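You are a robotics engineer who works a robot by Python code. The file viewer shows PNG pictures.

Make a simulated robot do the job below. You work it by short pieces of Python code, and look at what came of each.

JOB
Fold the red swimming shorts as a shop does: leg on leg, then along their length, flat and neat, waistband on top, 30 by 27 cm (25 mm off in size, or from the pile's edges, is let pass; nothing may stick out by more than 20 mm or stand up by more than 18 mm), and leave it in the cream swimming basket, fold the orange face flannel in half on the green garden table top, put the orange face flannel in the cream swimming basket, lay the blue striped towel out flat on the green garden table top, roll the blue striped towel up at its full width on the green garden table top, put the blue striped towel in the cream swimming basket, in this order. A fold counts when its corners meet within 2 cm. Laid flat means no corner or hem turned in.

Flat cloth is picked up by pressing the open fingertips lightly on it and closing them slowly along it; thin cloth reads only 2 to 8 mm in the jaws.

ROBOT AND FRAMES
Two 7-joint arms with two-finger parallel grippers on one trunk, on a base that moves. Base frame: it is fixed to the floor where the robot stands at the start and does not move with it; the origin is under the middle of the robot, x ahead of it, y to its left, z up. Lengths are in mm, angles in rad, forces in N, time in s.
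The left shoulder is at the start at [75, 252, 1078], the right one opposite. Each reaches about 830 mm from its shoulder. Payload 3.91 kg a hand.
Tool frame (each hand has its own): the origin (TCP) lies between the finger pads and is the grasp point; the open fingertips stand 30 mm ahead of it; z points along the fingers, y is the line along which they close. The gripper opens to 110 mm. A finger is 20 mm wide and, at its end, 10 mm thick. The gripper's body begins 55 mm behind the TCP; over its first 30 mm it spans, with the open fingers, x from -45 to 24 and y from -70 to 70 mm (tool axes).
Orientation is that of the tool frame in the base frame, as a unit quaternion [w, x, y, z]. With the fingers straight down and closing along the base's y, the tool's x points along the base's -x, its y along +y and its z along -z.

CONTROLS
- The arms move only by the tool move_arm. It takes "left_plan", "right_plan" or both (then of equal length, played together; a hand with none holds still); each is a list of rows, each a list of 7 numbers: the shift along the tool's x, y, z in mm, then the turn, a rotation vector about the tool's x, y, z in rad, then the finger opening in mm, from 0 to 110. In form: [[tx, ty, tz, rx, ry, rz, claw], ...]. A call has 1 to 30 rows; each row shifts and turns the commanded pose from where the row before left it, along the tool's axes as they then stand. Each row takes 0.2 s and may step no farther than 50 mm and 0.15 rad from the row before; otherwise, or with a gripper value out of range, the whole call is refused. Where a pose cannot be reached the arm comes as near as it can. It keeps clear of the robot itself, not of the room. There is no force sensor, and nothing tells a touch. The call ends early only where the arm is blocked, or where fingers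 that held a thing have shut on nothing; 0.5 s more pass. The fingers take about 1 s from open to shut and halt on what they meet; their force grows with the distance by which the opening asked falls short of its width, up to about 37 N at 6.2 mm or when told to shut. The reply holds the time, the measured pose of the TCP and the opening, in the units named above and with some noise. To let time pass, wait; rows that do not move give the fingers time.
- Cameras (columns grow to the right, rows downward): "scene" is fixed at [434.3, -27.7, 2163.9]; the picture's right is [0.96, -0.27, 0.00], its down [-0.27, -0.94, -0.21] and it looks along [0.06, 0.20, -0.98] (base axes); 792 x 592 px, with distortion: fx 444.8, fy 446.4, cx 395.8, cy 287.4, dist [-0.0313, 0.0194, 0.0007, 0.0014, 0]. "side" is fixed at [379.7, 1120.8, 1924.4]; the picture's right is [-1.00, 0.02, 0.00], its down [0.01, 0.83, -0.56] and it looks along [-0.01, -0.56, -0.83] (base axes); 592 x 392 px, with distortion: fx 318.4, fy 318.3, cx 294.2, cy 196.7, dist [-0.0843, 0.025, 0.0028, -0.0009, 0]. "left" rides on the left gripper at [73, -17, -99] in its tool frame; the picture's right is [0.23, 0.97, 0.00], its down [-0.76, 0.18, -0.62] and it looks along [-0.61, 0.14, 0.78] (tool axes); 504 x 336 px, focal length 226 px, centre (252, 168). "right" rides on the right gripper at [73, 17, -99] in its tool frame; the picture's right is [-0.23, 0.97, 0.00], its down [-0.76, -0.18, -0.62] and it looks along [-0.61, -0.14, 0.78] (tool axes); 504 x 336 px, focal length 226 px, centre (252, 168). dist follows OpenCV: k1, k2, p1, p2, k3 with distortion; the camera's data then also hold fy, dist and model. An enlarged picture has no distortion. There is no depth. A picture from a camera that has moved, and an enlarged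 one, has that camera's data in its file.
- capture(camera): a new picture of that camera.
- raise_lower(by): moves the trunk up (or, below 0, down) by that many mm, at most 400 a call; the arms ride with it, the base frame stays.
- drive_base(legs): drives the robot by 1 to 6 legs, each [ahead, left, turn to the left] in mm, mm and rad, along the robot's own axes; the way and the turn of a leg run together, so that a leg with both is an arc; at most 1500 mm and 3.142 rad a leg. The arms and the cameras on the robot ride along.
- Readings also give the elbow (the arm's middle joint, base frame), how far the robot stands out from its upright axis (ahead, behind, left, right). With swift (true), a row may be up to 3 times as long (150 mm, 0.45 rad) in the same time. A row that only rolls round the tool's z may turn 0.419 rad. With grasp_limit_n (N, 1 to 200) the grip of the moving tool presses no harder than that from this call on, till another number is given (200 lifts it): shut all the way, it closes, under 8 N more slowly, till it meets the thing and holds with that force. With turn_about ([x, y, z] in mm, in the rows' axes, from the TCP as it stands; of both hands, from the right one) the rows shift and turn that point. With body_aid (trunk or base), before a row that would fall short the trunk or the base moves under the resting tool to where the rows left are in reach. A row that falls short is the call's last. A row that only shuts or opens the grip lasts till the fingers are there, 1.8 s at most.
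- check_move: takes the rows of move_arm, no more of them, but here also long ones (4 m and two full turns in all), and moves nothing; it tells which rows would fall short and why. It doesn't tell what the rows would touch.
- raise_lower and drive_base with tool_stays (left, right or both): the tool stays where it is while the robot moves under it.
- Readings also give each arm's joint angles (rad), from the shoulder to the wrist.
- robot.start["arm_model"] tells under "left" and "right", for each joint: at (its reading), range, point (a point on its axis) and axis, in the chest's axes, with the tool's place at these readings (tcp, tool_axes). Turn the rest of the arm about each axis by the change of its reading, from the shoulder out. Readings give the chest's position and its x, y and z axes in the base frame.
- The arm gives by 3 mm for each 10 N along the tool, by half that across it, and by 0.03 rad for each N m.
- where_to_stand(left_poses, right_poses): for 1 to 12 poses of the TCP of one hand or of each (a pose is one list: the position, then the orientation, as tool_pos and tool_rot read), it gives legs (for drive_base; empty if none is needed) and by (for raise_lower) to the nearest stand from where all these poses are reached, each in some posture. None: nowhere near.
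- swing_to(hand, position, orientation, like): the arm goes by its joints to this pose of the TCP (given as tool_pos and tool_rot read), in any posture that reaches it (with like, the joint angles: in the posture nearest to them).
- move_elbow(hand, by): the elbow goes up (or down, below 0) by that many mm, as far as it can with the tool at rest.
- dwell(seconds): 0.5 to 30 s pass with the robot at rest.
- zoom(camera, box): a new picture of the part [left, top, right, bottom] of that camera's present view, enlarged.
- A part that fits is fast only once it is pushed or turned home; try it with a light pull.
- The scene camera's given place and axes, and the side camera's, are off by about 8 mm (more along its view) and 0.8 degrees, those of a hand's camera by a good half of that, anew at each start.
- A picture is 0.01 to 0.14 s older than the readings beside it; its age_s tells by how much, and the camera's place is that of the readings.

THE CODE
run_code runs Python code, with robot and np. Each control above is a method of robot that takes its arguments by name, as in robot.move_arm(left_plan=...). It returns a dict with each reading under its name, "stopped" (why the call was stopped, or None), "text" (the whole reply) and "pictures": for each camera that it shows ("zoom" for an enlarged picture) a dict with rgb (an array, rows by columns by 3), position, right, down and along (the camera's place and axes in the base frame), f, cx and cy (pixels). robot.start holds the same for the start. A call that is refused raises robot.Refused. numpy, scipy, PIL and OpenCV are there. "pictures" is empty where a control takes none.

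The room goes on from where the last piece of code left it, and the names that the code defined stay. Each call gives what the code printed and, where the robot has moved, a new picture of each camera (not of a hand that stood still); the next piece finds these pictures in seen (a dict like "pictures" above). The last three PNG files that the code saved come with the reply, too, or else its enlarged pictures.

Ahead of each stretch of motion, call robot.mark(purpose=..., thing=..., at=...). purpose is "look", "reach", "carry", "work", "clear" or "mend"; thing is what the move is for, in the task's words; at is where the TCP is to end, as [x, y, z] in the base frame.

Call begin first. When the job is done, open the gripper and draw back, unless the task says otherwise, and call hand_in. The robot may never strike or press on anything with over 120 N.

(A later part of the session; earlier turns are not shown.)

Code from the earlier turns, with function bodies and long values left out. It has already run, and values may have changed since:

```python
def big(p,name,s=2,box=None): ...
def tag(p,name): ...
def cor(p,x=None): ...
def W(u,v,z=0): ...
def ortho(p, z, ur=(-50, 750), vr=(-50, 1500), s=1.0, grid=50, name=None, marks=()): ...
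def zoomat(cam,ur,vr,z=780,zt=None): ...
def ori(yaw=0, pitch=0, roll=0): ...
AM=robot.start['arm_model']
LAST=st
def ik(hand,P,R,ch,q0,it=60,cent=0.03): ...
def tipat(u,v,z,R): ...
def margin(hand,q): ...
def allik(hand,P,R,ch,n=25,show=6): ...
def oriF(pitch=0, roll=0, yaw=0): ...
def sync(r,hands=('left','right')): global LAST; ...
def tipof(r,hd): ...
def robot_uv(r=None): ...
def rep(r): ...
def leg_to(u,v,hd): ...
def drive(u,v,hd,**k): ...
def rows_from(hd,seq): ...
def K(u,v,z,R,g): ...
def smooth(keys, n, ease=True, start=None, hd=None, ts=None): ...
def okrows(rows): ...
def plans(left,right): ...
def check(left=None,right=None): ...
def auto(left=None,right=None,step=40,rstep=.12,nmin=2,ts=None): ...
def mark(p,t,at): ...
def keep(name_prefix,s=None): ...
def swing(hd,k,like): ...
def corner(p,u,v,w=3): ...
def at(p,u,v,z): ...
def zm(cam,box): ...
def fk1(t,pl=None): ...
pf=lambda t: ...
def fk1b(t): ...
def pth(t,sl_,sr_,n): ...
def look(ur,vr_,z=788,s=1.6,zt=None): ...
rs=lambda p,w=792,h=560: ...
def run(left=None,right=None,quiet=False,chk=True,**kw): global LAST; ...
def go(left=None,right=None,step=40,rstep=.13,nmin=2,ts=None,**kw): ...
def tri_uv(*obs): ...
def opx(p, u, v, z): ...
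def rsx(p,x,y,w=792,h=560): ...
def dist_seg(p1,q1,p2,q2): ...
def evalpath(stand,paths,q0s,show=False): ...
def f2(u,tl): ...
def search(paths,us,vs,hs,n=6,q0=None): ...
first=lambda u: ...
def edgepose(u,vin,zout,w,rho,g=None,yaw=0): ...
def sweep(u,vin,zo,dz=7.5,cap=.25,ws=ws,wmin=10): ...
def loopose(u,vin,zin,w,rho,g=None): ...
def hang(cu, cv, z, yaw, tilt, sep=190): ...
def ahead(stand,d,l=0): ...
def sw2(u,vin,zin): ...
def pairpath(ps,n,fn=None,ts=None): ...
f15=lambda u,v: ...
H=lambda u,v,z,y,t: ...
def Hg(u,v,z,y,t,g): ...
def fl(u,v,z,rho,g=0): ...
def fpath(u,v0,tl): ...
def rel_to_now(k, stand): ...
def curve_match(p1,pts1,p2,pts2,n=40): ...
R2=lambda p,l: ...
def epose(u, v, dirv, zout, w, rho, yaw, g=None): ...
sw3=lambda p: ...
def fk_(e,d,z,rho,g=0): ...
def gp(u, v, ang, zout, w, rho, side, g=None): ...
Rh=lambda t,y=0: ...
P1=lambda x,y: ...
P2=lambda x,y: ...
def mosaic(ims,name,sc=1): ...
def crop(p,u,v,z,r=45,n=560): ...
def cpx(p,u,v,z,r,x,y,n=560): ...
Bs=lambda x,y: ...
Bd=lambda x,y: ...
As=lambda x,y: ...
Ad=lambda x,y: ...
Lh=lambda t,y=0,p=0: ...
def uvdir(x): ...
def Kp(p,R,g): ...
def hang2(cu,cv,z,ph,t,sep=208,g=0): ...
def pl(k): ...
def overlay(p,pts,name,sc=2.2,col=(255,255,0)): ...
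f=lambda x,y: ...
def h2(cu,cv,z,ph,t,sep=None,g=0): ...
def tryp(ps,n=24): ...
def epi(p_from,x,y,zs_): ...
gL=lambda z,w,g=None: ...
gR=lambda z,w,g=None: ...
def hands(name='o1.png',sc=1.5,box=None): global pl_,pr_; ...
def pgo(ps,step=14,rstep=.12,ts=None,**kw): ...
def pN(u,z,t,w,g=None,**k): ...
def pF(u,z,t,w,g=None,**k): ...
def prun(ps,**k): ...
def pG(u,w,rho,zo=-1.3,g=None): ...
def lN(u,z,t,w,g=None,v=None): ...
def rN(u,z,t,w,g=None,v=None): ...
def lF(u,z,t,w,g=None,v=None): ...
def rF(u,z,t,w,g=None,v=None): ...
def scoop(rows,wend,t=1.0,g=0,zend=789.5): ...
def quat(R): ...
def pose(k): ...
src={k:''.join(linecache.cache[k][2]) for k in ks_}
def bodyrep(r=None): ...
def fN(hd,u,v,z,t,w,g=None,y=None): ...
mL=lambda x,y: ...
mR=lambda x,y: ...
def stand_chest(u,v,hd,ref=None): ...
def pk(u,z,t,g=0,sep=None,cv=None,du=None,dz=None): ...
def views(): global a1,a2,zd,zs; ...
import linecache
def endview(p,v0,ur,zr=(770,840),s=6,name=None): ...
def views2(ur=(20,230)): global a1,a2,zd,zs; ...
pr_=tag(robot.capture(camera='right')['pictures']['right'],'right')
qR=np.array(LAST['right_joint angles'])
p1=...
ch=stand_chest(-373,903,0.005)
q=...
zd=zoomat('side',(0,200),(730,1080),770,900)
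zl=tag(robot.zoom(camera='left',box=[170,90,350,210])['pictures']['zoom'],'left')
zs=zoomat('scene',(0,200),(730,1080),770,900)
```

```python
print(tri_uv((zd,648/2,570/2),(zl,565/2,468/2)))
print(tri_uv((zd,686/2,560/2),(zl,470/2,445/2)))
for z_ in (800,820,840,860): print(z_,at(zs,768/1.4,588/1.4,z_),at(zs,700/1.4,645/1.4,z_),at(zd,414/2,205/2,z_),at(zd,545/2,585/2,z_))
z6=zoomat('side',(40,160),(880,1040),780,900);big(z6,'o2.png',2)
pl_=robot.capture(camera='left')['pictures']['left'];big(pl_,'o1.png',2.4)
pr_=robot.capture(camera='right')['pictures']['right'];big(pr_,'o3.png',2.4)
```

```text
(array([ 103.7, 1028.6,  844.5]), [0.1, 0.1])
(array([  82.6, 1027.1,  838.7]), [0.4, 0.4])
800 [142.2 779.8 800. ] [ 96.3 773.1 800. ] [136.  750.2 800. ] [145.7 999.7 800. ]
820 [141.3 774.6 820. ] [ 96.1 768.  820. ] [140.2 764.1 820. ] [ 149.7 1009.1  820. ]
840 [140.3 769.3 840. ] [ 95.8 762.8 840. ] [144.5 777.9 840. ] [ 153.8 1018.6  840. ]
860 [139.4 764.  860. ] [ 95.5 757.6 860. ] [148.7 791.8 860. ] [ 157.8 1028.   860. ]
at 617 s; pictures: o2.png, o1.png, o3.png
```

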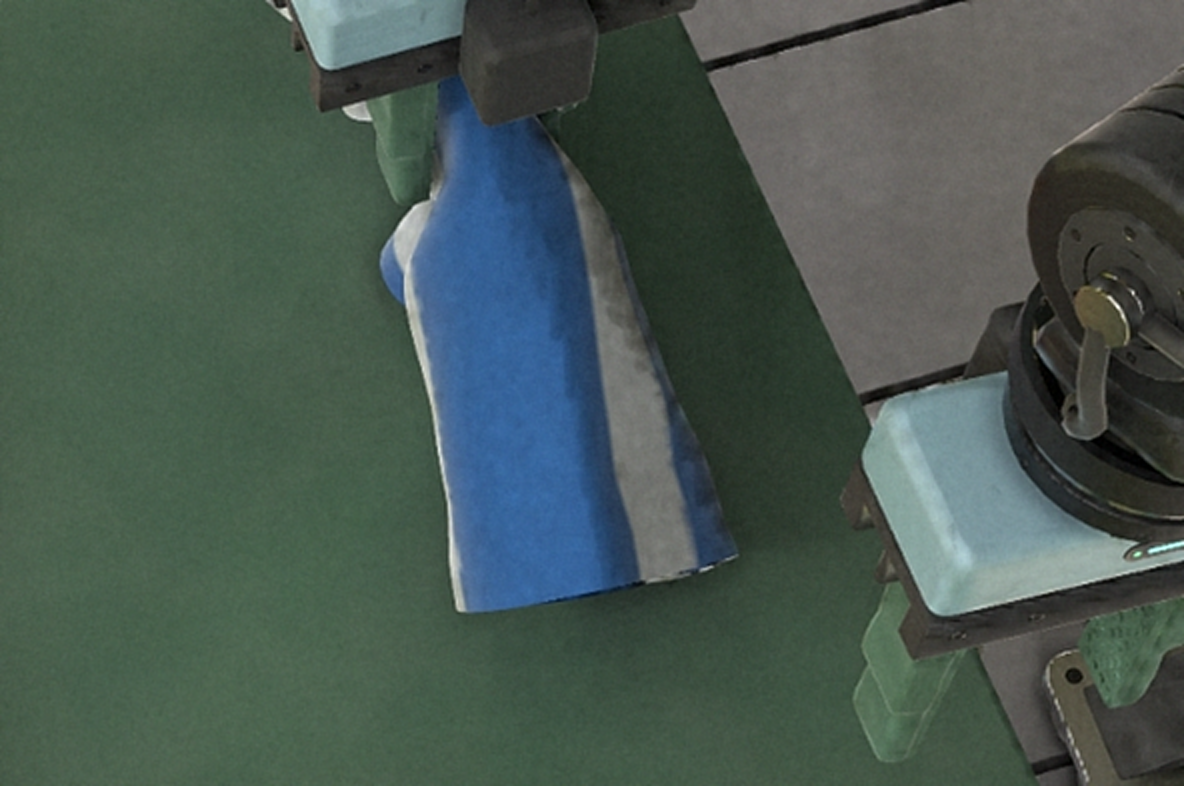

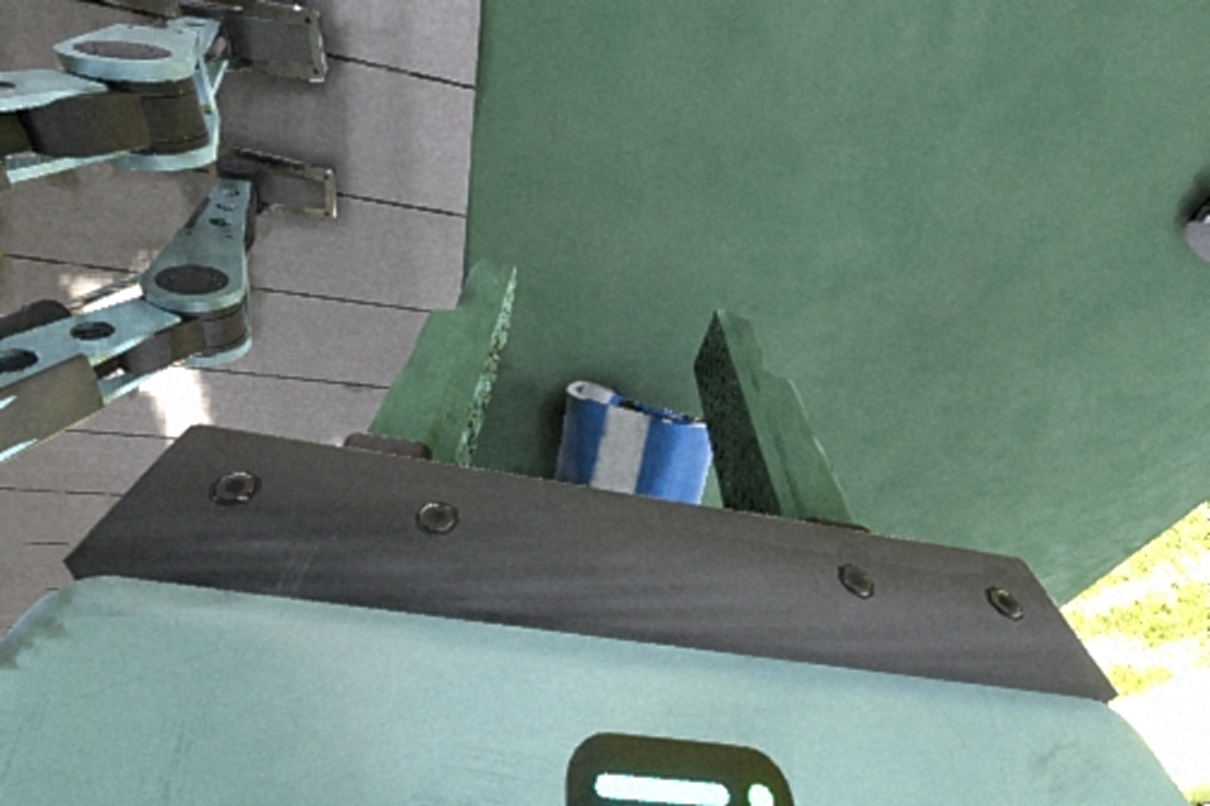

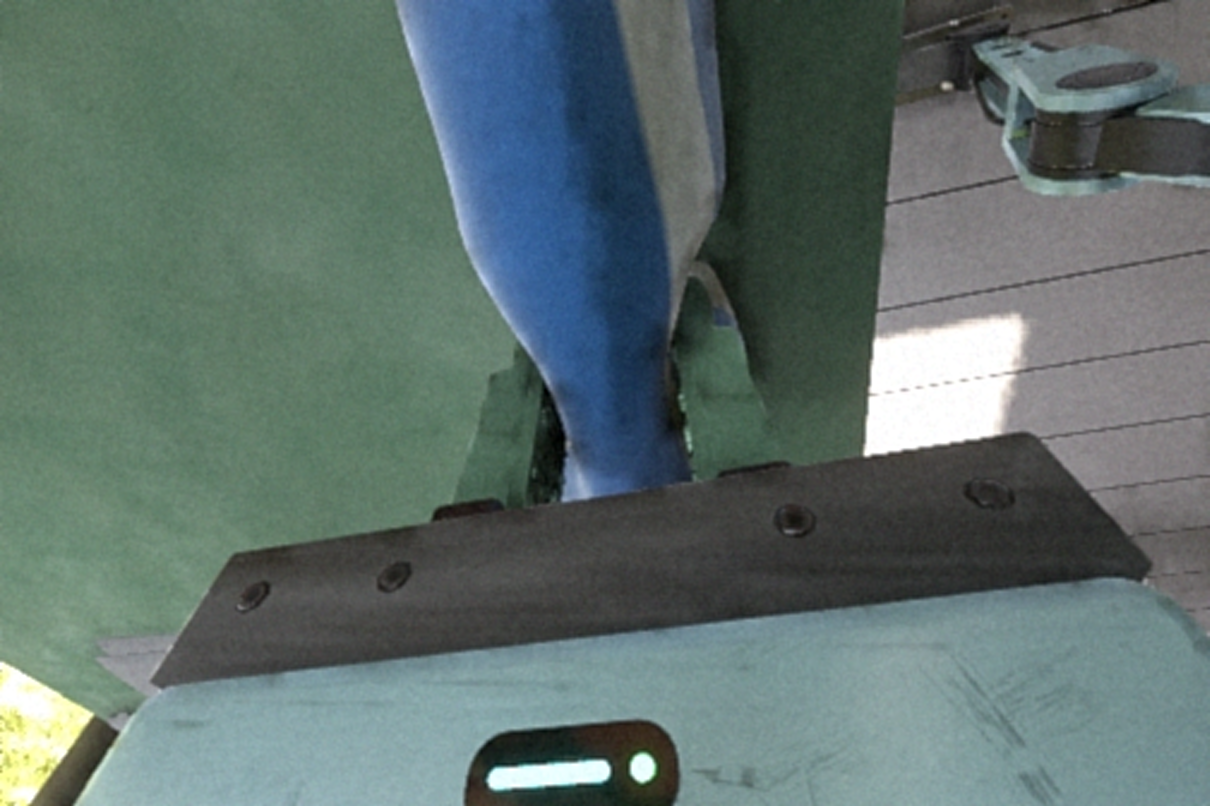

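```python
import re
allsrc=dict(src)
for k in linecache.cache:
    if k.startswith('code'): allsrc[k]=''.join(linecache.cache[k][2])
for k in sorted(allsrc,key=lambda s:int(s[4:])):
    s_=allsrc[k]
    if 'flannel' in s_ and ("'carry'" in s_ or "'clear'" in s_) : print('####',k);print(s_[:1500])
print({hd:[np.round(j['range'],2).tolist() for j in (robot.start['arm_model'][hd]['joints'] if 'joints' in robot.start['arm_model'][hd] else [])] for hd in ('left','right')})
```

```text
#### code83

mark('clear','orange face flannel',W(70,390,900))
Ls=[fk_(e_l,212,802,-.6,14),fk_(e_l,213,802,-.58,22)];Rs=[fk_(e_r,219,802,-.5,14),fk_(e_r,220,802,-.48,22)]
Ls+=smooth([fk_(e_l,238,799,-.4,22),fk_(e_l,262,797,-.25,22),fk_(e_l,270,815,-.2,22),fk_(e_l,255,885,-.1,40)],13,start=Ls[-1],ts=[.28,.5,.66,1])
Rs+=smooth([fk_(e_r,242,799,-.33,22),fk_(e_r,264,797,-.2,22),fk_(e_r,272,815,-.15,22),fk_(e_r,245,885,-.05,40)],13,start=Rs[-1],ts=[.28,.5,.66,1])
r=run(Ls,Rs)
zs,zd=look((-10,310),(200,450),z=790,s=2.5)
A1=zm('left',[100,0,420,213]);A2=zm('right',[100,0,420,213]);save(np.hstack([rs(A1),rs(A2)]),'o3.png')

#### code85

mark('work','orange face flannel',W(68,331,818))
ws4=[46,40,34,28,22,16,10,0,0,0]
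r=run(None,[gp(*pf_,FY,783,max(w,10),min(.3,np.arcsin(7/(max(w,10)+7))),1,g=w) for w in ws4])
#### code86

mark('carry','orange face flannel',W(620,125,1060))
r=go(None,[K(150,300,1040,Rh(.2,-.15),0),K(160,250,1110,Rh(.35,-.45),0)],step=28)
r=drive(-125,385,0)
r=go(None,[K(520,190,1110,Rh(.45,.05),0),K(615,130,1090,Rh(.5),0),K(625,126,1040,Rh(.5),0)],step=32)
A3=zoomat('scene',(480,700),(30,260),780,1040);A4=zoomat('side',(480,700),(30,260),780,1040);save(np.hstack([rs(A3),rs(A4)]),'o1.png')

#### code89
mark('carry','orange face flannel',W(400,125,806))
go(None,[K(616,126,1008,Rh(.5),0),K(570,125,968,Rh(.5),0),K(505,125,912,Rh(.48),0)],step=18)
zs=zoomat('scene',(250,750),(-50,560),780,960); zd=zoomat('side',(250,750),(-50,560),780,960)
big(zs,'o1.png',1.5); big(zd,'o2.png',2)
pr=robot.capture(camera='right')['pictures']['right']; big(pr,'o3.png',2)

#### code92
mark('clear','orange face flannel',W(370,125,930))
run(None,[K(405,125,805,Rh(.26),14),K(401,125,805,Rh(.25),22),K(399,125,805,Rh(.24),26),K(399,125,805,Rh(.24),26)]+
 smooth([K(380,125,804,Rh(.15),26),K(362,125,805,Rh(.08),26),K(358,125,830,Rh(.05),26),K(350,135,930,Rh(.05),30)],11,start=K(399,125,805,Rh(.24),26),ts=[.25,.5,.68,1]))
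zs=zoomat('scene',(280,720),(0,400),780,900); zd=zoomat('side',(280,720),(0,400),780,900)
ortho(zs,794,(300,700),(0,330),2.2,name='o1.png'); big(zd,'o2.png',2)
pr=robot.capture(camera='right')['pictures']['right']; big(pr,'o3.png',2)

#### code247
import re
allsrc=dict(src)
for k in linecache.cache:
    if k.startswith('code'): allsrc[k]=''.join(linecache.cache[k][2])
{'left': [], 'right': []}
at 617 s; pictures: none, as the robot has not moved
```

```python
print(np.round(AM['right']['range'],2).tolist())
mark('carry','blue striped towel',W(205,650,1010))
go(None,[K(112,888,915,ori(1.5,0,0),0),K(135,840,965,ori(1.15,0,0),0),K(172,745,998,ori(.55,0,0),0),K(205,650,1010,ori(0,0,0),0)],step=22,rstep=.11)
zd=zoomat('side',(20,390),(560,740),780,1060);big(zd,'o2.png',2)
zs=zoomat('scene',(20,390),(560,740),780,1060);big(zs,'o3.png',1.4)
pl_=tag(robot.capture(camera='left')['pictures']['left'],'left');pr_=tag(robot.capture(camera='right')['pictures']['right'],'right');mosaic([pl_['rgb'],pr_['rgb']],'o1.png',1.5)
```

```text
[[-1.15, 2.97], [-0.4, 2.57], [-2.57, 2.57], [0.03, 2.51], [-2.86, 2.86], [-2.01, 2.01], [-3.0, 3.0]]
t 621.2 stopped None stand [-373.0, 903.0, 0.005] chestz 1227
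 left tip [  48.9 1124.9  923.8] meas-cmd [-1.2 -0.1 -1.2] rot 0.004 w 53.5 q [ 1.57  0.9  -1.49  2.09  1.24 -1.49 -0.38] elbow [-120. 1398. 1160.]
 right tip [ 205.3  649.6 1008.9] meas-cmd [ 0.4 -0.4 -1.1] rot 0.005 w 24.8 q [ 1.73  0.62 -1.33  1.31  1.43 -1.71  0.67] elbow [ -51.  483. 1192.]
at 622 s; pictures: scene, right, side, o2.png, o3.png, o1.png
```

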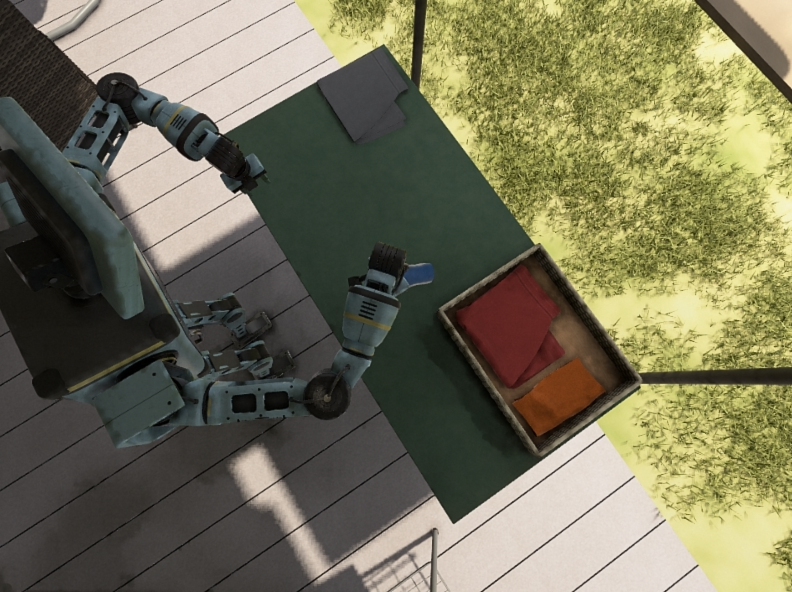

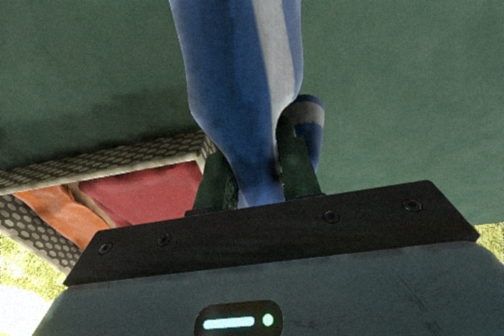

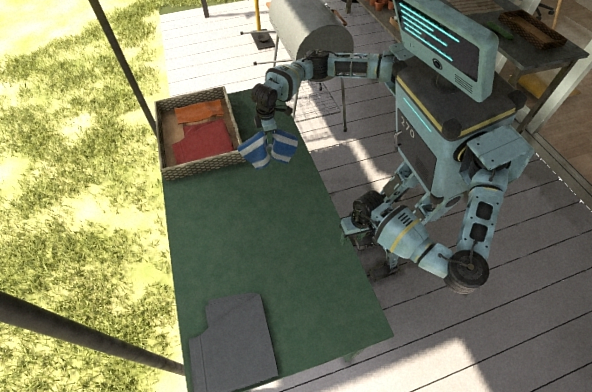

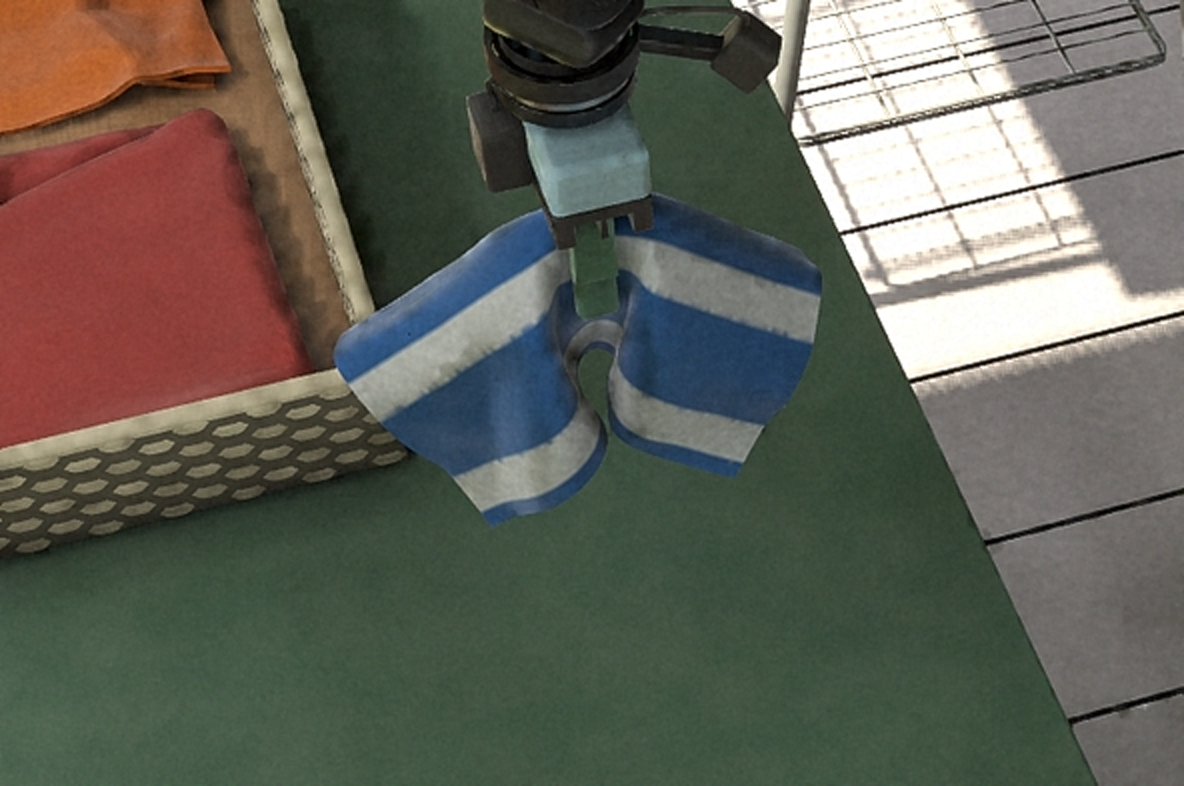

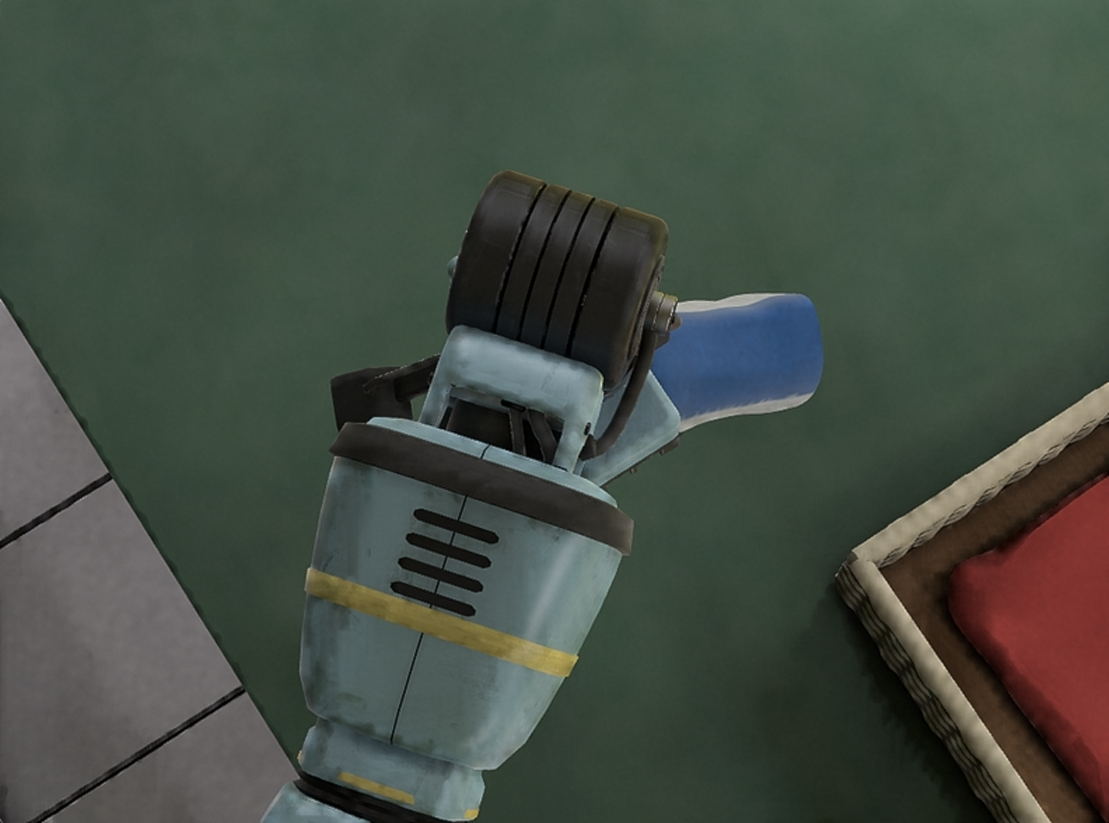

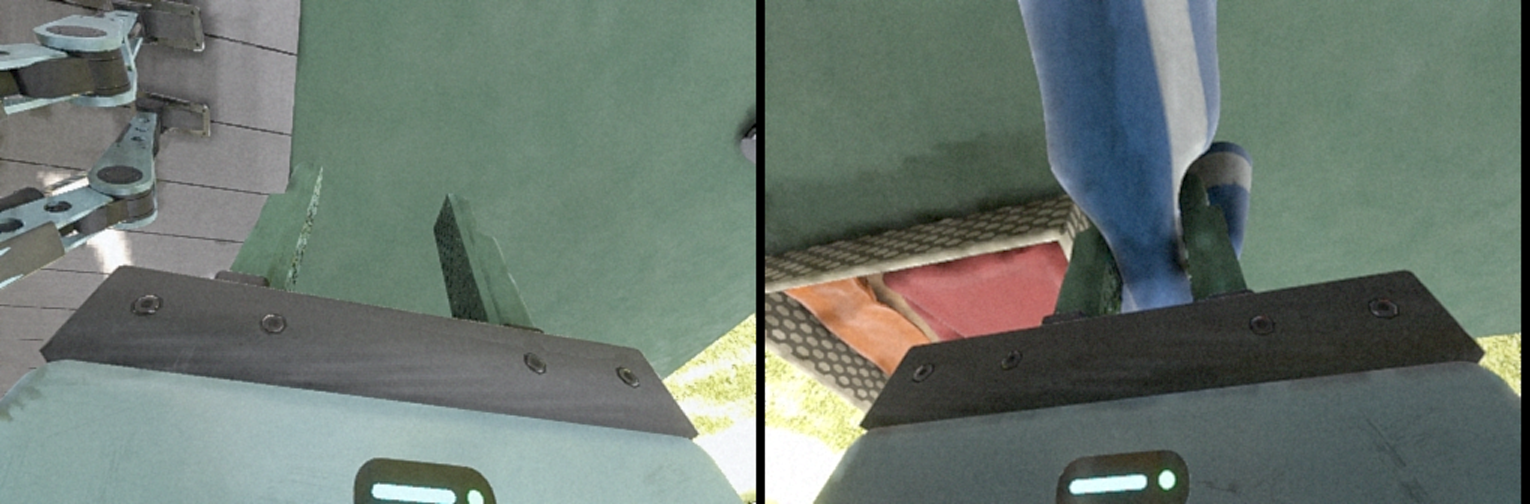

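```python
endview(zd,660,(30,380),(860,1100),3,name='o1.png')
print(tri_uv((zd,337/2,350/2),(zs,808/1.4,298/1.4)))
for vv in (630,650,670): 
    q_=cor(zd)
    def onv(px,py,v0):
        A_=at(zd,px,py,900);B_=at(zd,px,py,1000);t_=(v0-A_[1])/(B_[1]-A_[1]);return (A_+t_*(B_-A_)).round()
    print(vv,[onv(x/2,y/2,vv).tolist() for x,y in [(492,526),(738,475),(337,355),(820,268),(595,348),(604,450)]])
zr=tag(robot.zoom(camera='right',box=[150,0,390,215])['pictures']['zoom'],'right');big(zr,'o2.png',2)
```

```text
(array([334. , 632.5, 987.6]), [0.1, 0.1])
630 [[273.0, 630.0, 821.0], [129.0, 630.0, 811.0], [335.0, 630.0, 982.0], [80.0, 630.0, 961.0], [204.0, 630.0, 942.0], [205.0, 630.0, 861.0]]
650 [[275.0, 650.0, 845.0], [135.0, 650.0, 836.0], [336.0, 650.0, 1003.0], [86.0, 650.0, 982.0], [207.0, 650.0, 964.0], [208.0, 650.0, 884.0]]
670 [[277.0, 670.0, 870.0], [140.0, 670.0, 861.0], [336.0, 670.0, 1023.0], [93.0, 670.0, 1004.0], [211.0, 670.0, 986.0], [212.0, 670.0, 908.0]]
at 622 s; pictures: o1.png, o2.png
```

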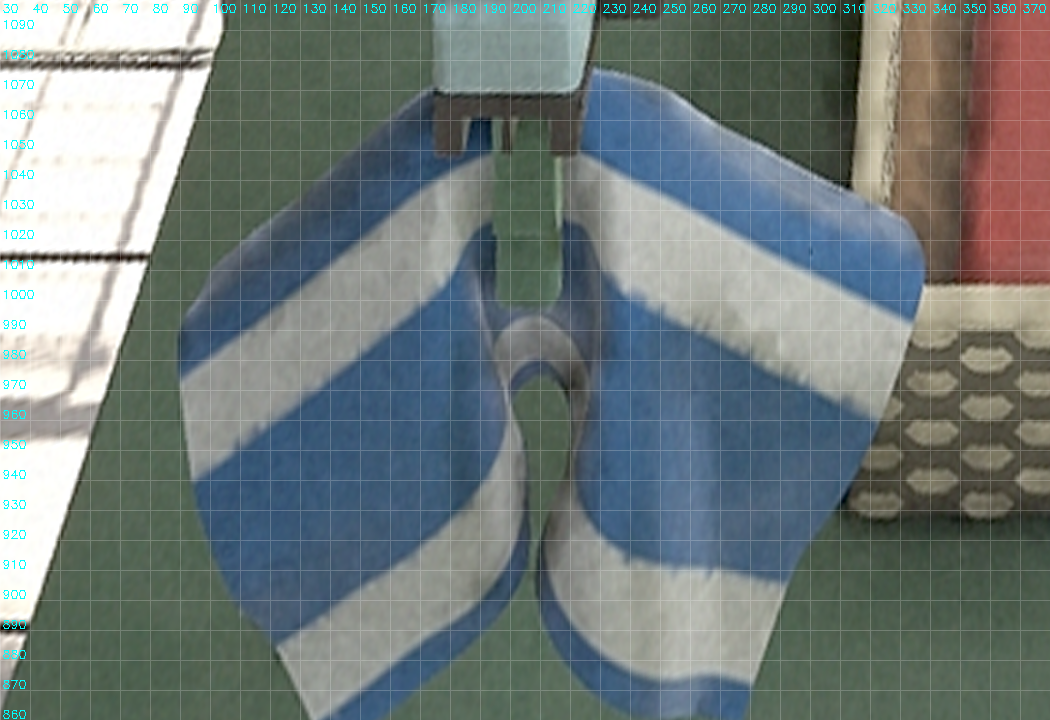

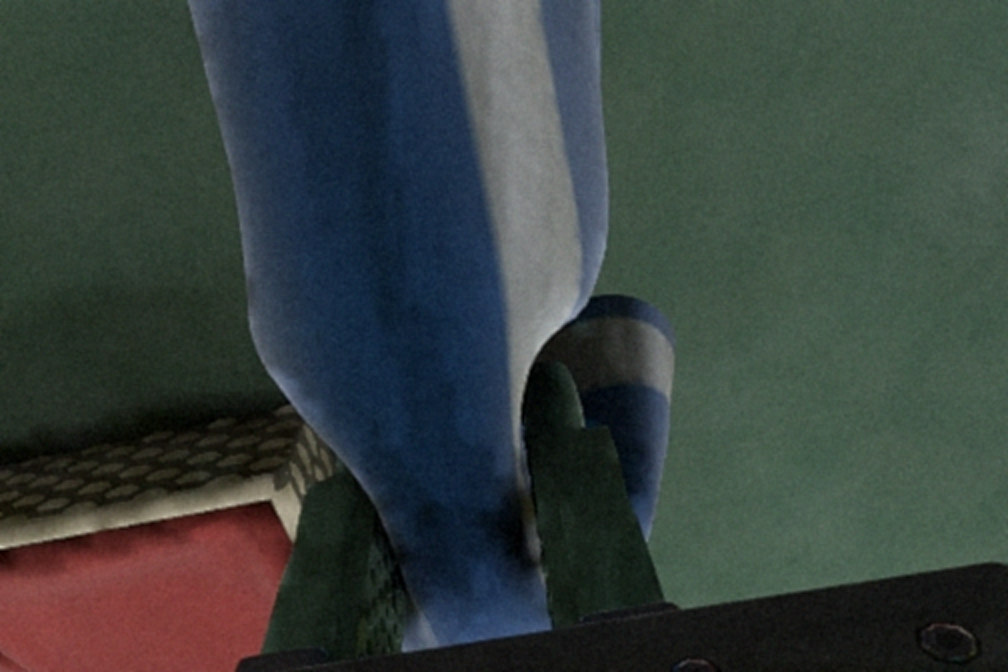

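```python
mark('carry','blue striped towel',W(480,115,1030))
run(None,[K(213,642,1018,ori(0,0,0),0),K(225,630,1027,ori(0,0,0),0),K(235,620,1030,ori(0,0,0),0)],quiet=True)
r=drive(-130,400,0)
def bviews():
    global zd,zs,pr_
    zd=zoomat('side',(300,690),(20,260),780,1000);big(zd,'o2.png',2)
    zs=zoomat('scene',(300,690),(20,260),780,1000);big(zs,'o3.png',1.4)
    pl_=tag(robot.capture(camera='left')['pictures']['left'],'left');pr_=tag(robot.capture(camera='right')['pictures']['right'],'right');mosaic([pl_['rgb'],pr_['rgb']],'o1.png',1.5)
bviews()
```

```text
t 628.4 stopped None stand [-124.0, 402.0, 0.006] chestz 1227
 left tip [296.9 620.6 924.2] meas-cmd [0. 0. 0.] rot 0.000 w 53.5 q [ 1.57  0.9  -1.49  2.09  1.24 -1.49 -0.38] elbow [ 127.  895. 1160.]
 right tip [ 482.9  115.5 1029. ] meas-cmd [0. 0. 0.] rot 0.000 w 24.8 q [ 1.79  0.58 -1.35  1.11  1.44 -1.72  0.52] elbow [ 204.   -8. 1209.]
at 630 s; pictures: scene, right, left, side, o2.png, o3.png, o1.png
```

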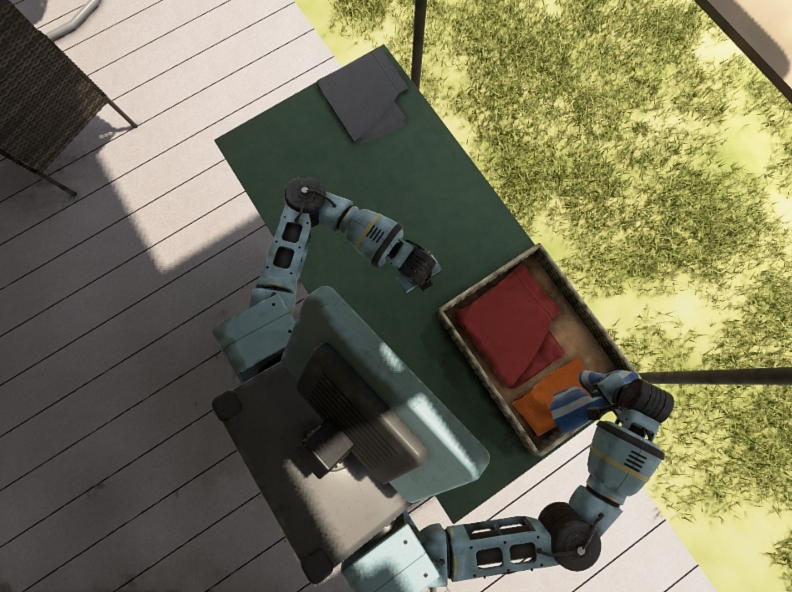

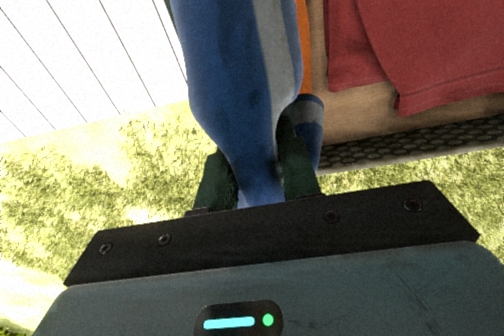

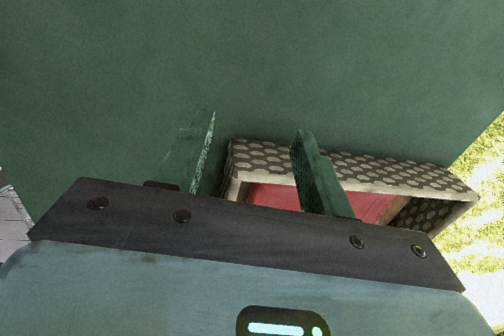

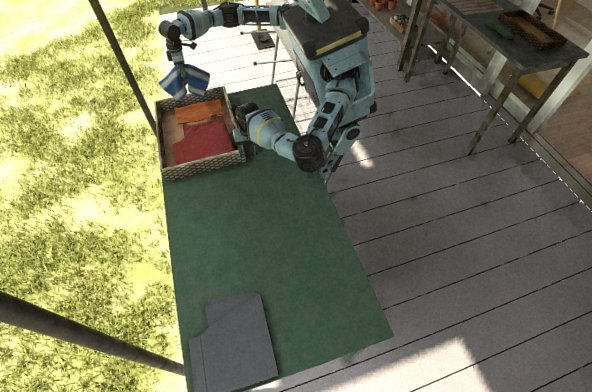

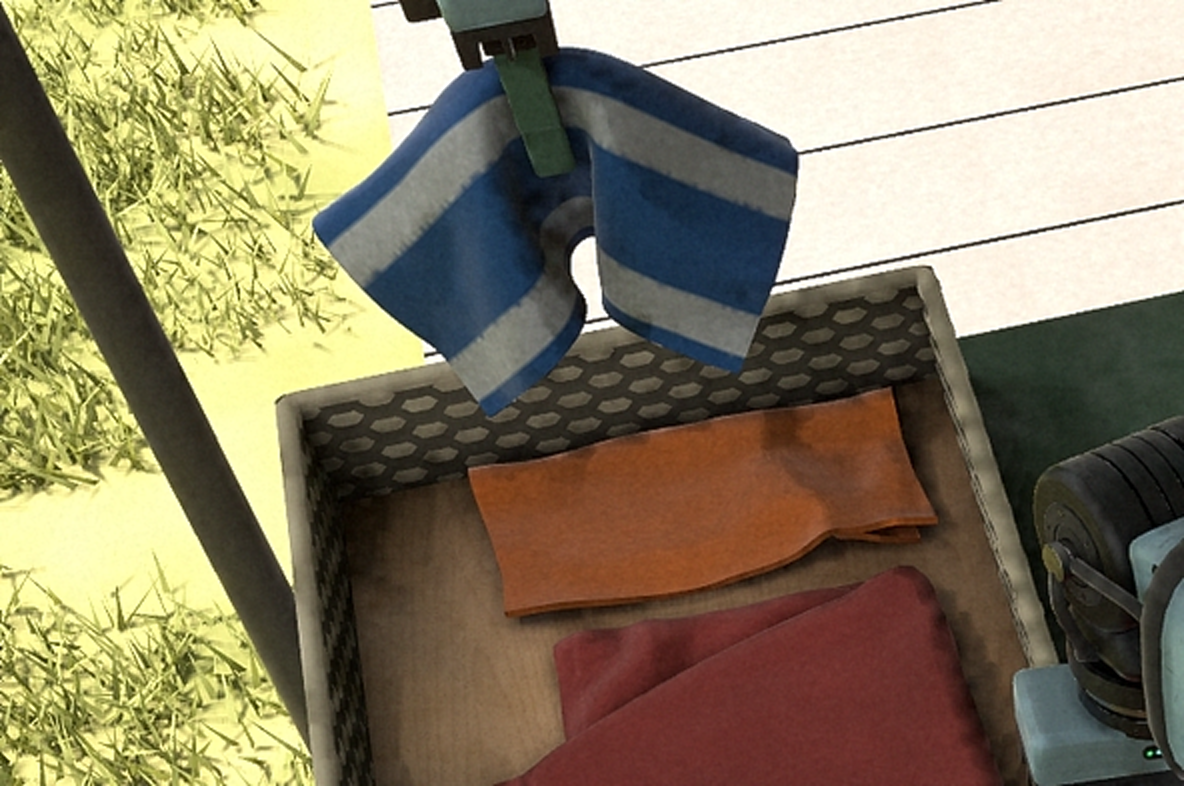

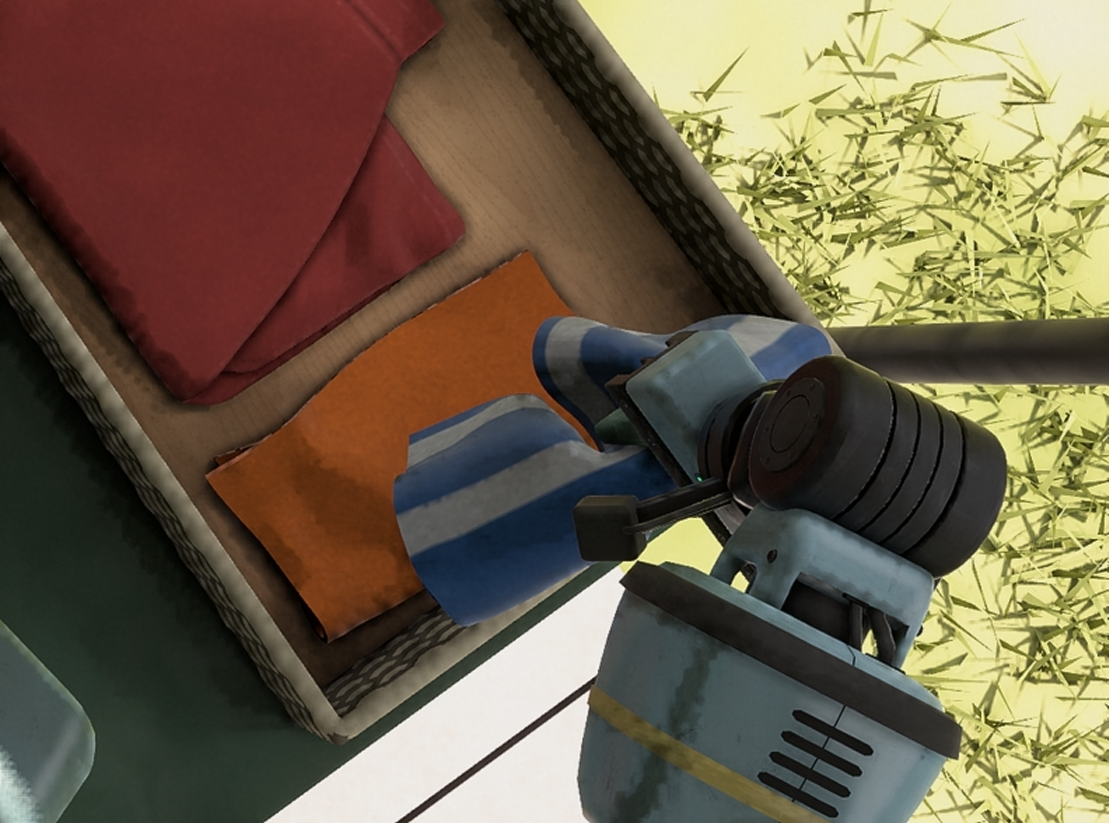

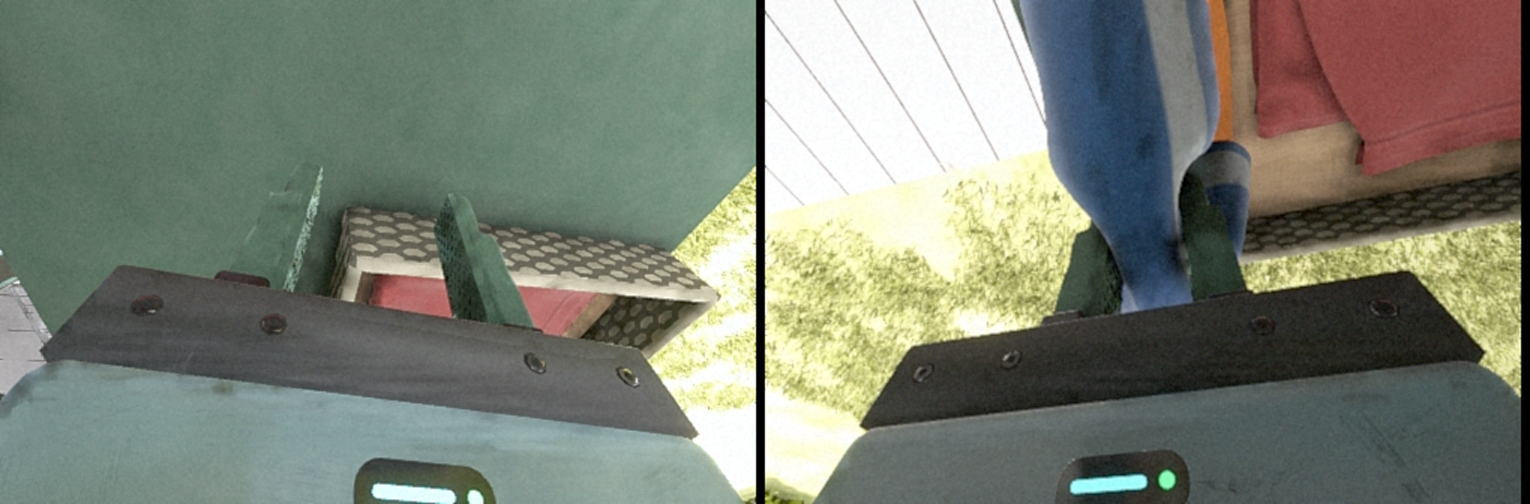

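```python
for nm,pa,pb in [('near hem corner',(738,371),(410,436)),('near s384',(797,174),(410,556)),('near s409',(788,219),(397,517)),('N tip',(553,173),(603,430)),('near lobe',(606,308),(515,395)),('far lobe',(580,335),(545,322)),('far s409',(364,286),(742,315))]:
    print(nm,tri_uv((zd,pa[0]/2,pa[1]/2),(zs,pb[0]/1.4,pb[1]/1.4)))
print('near end front silhouette',[at(zs,460/1.4,627/1.4,z_) for z_ in (960,980,1000)])
print('rim corner',tri_uv((zd,925/2,275/2),(zs,338/1.4,730/1.4)))
print('flannel near-left corner',tri_uv((zd,935/2,520/2),(zs,207/1.4,475/1.4)),'far-left',tri_uv((zd,506/2,612/2),(zs,527/1.4,251/1.4)))
```

```text
near hem corner (array([426.3, 156.1, 902.8]), [1.6, 1.6])
near s384 (array([366.3, 126.9, 993. ]), [0.1, 0.1])
near s409 (array([376.6, 142.4, 978.2]), [0.3, 0.3])
N tip (array([ 483.1,  128.4, 1019.8]), [3.4, 3.4])
near lobe (array([478.3, 151.6, 952.4]), [3.3, 3.3])
far lobe (array([502.2, 177.9, 962.9]), [6.3, 6.3])
far s409 (array([596.4, 124. , 975.3]), [1.4, 1.4])
near end front silhouette [array([374.8,  75.6, 960. ]), array([369.8,  81.4, 980. ]), array([ 364.9,   87.2, 1000. ])]
rim corner (array([308.8,  38.1, 853. ]), [0.3, 0.3])
flannel near-left corner (array([341. , 181.5, 794.7]), [0.2, 0.2]) far-left (array([586.3, 182.3, 796.6]), [0.3, 0.3])
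at 630 s; pictures: none, as the robot has not moved
```

```python
mark('carry','blue striped towel',W(490,153,809))
R0h=ori(0,0,0)
run(None,[K(u_,v_,z_,R0h,0) for u_,v_,z_ in [(485,111,1019),(487,104,1000),(489,98,978),(490,94,957),(490,93,940),(490,94,928),(490,99,917),(490,107,907),(490,116,897),(490,125,888),(490,131,881)]])
bviews()
```

```text
t 633.0 stopped None stand [-124.0, 402.0, 0.008] chestz 1227
 left tip [296.8 622.  923.7] meas-cmd [-0.1  1.5 -0.5] rot 0.003 w 53.5 q [ 1.57  0.9  -1.49  2.09  1.24 -1.49 -0.38] elbow [ 128.  896. 1160.]
 right tip [490.3 131.8 881.2] meas-cmd [0.2 0.9 0.2] rot 0.005 w 24.8 q [ 1.57  0.49 -1.4   0.98  1.34 -1.46  0.48] elbow [ 206.   18. 1141.]
at 633 s; pictures: scene, right, side, o2.png, o3.png, o1.png
```

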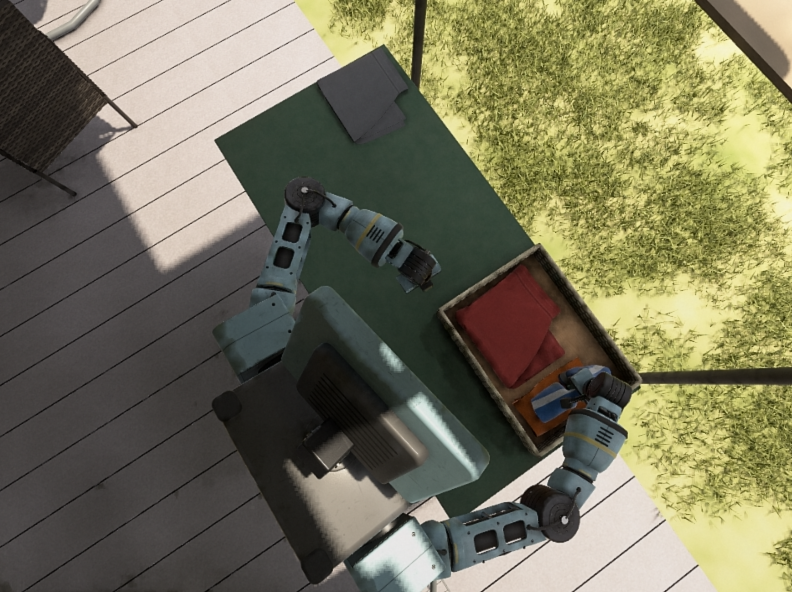

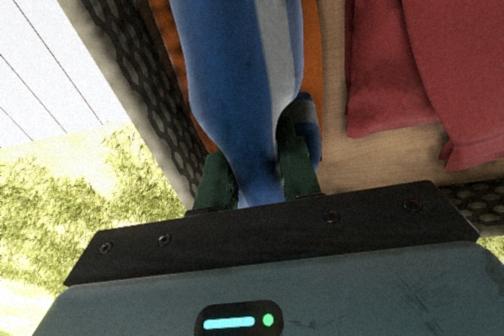

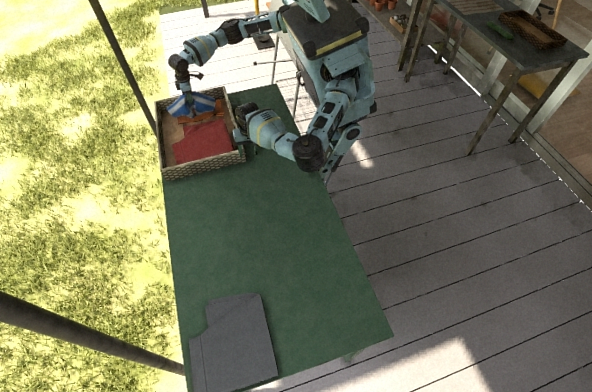

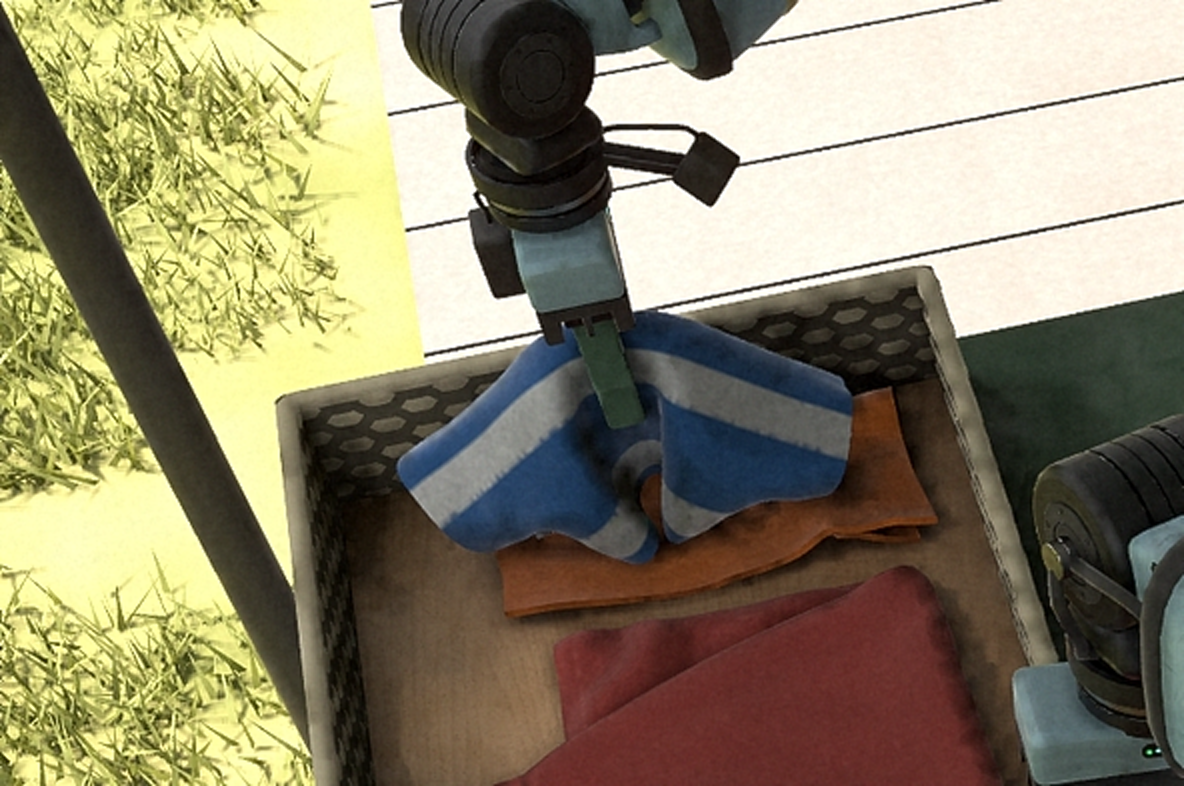

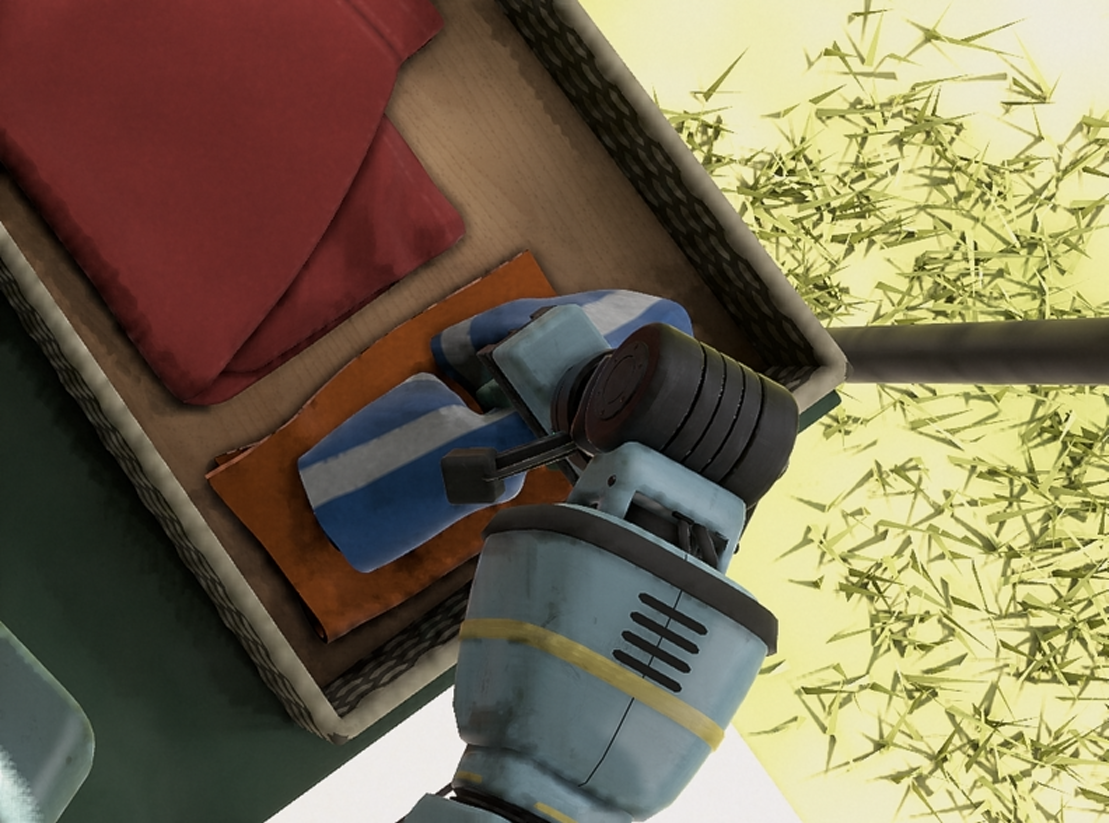

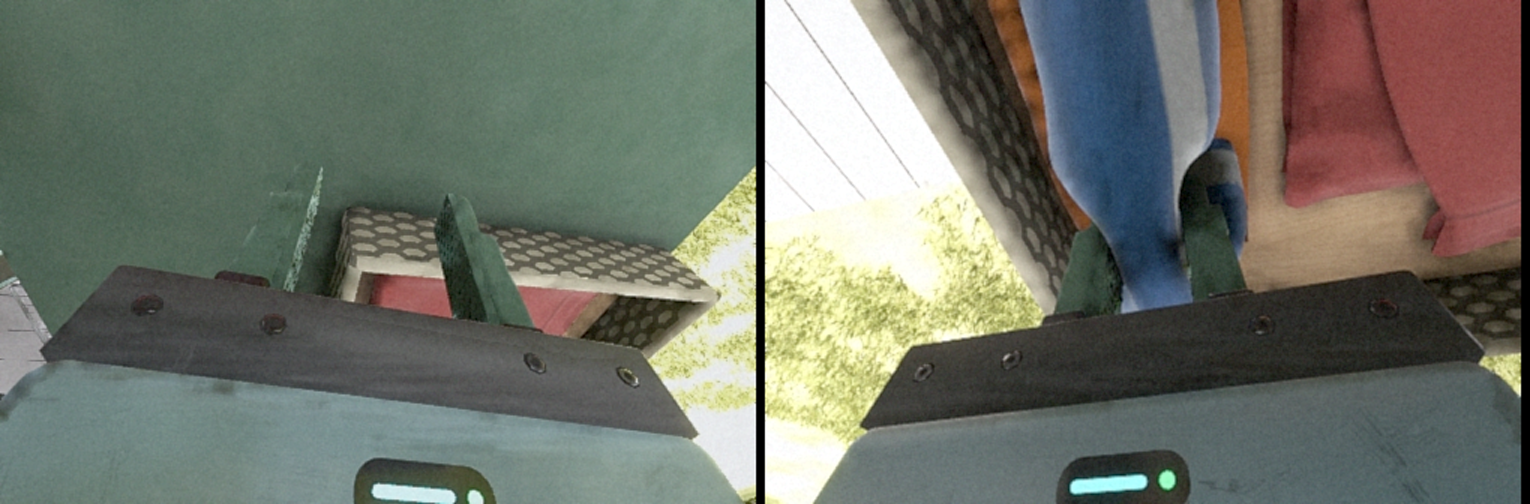

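```python
run(None,[K(u_,v_,z_,R0h,0) for u_,v_,z_ in [(490,136,875),(490,142,866),(490,147,856),(490,151,846),(490,153,838)]])
bviews()
```

```text
t 634.6 stopped None stand [-124.0, 402.0, 0.006] chestz 1227
 left tip [296.7 622.1 923.8] meas-cmd [-0.1  1.5 -0.4] rot 0.000 w 53.5 q [ 1.57  0.9  -1.49  2.09  1.24 -1.49 -0.38] elbow [ 128.  896. 1160.]
 right tip [490.  153.2 838.7] meas-cmd [-0.   0.2  0.7] rot 0.006 w 24.8 q [ 1.51  0.42 -1.4   0.89  1.31 -1.4   0.48] elbow [ 209.   41. 1120.]
at 635 s; pictures: scene, right, side, o2.png, o3.png, o1.png
```

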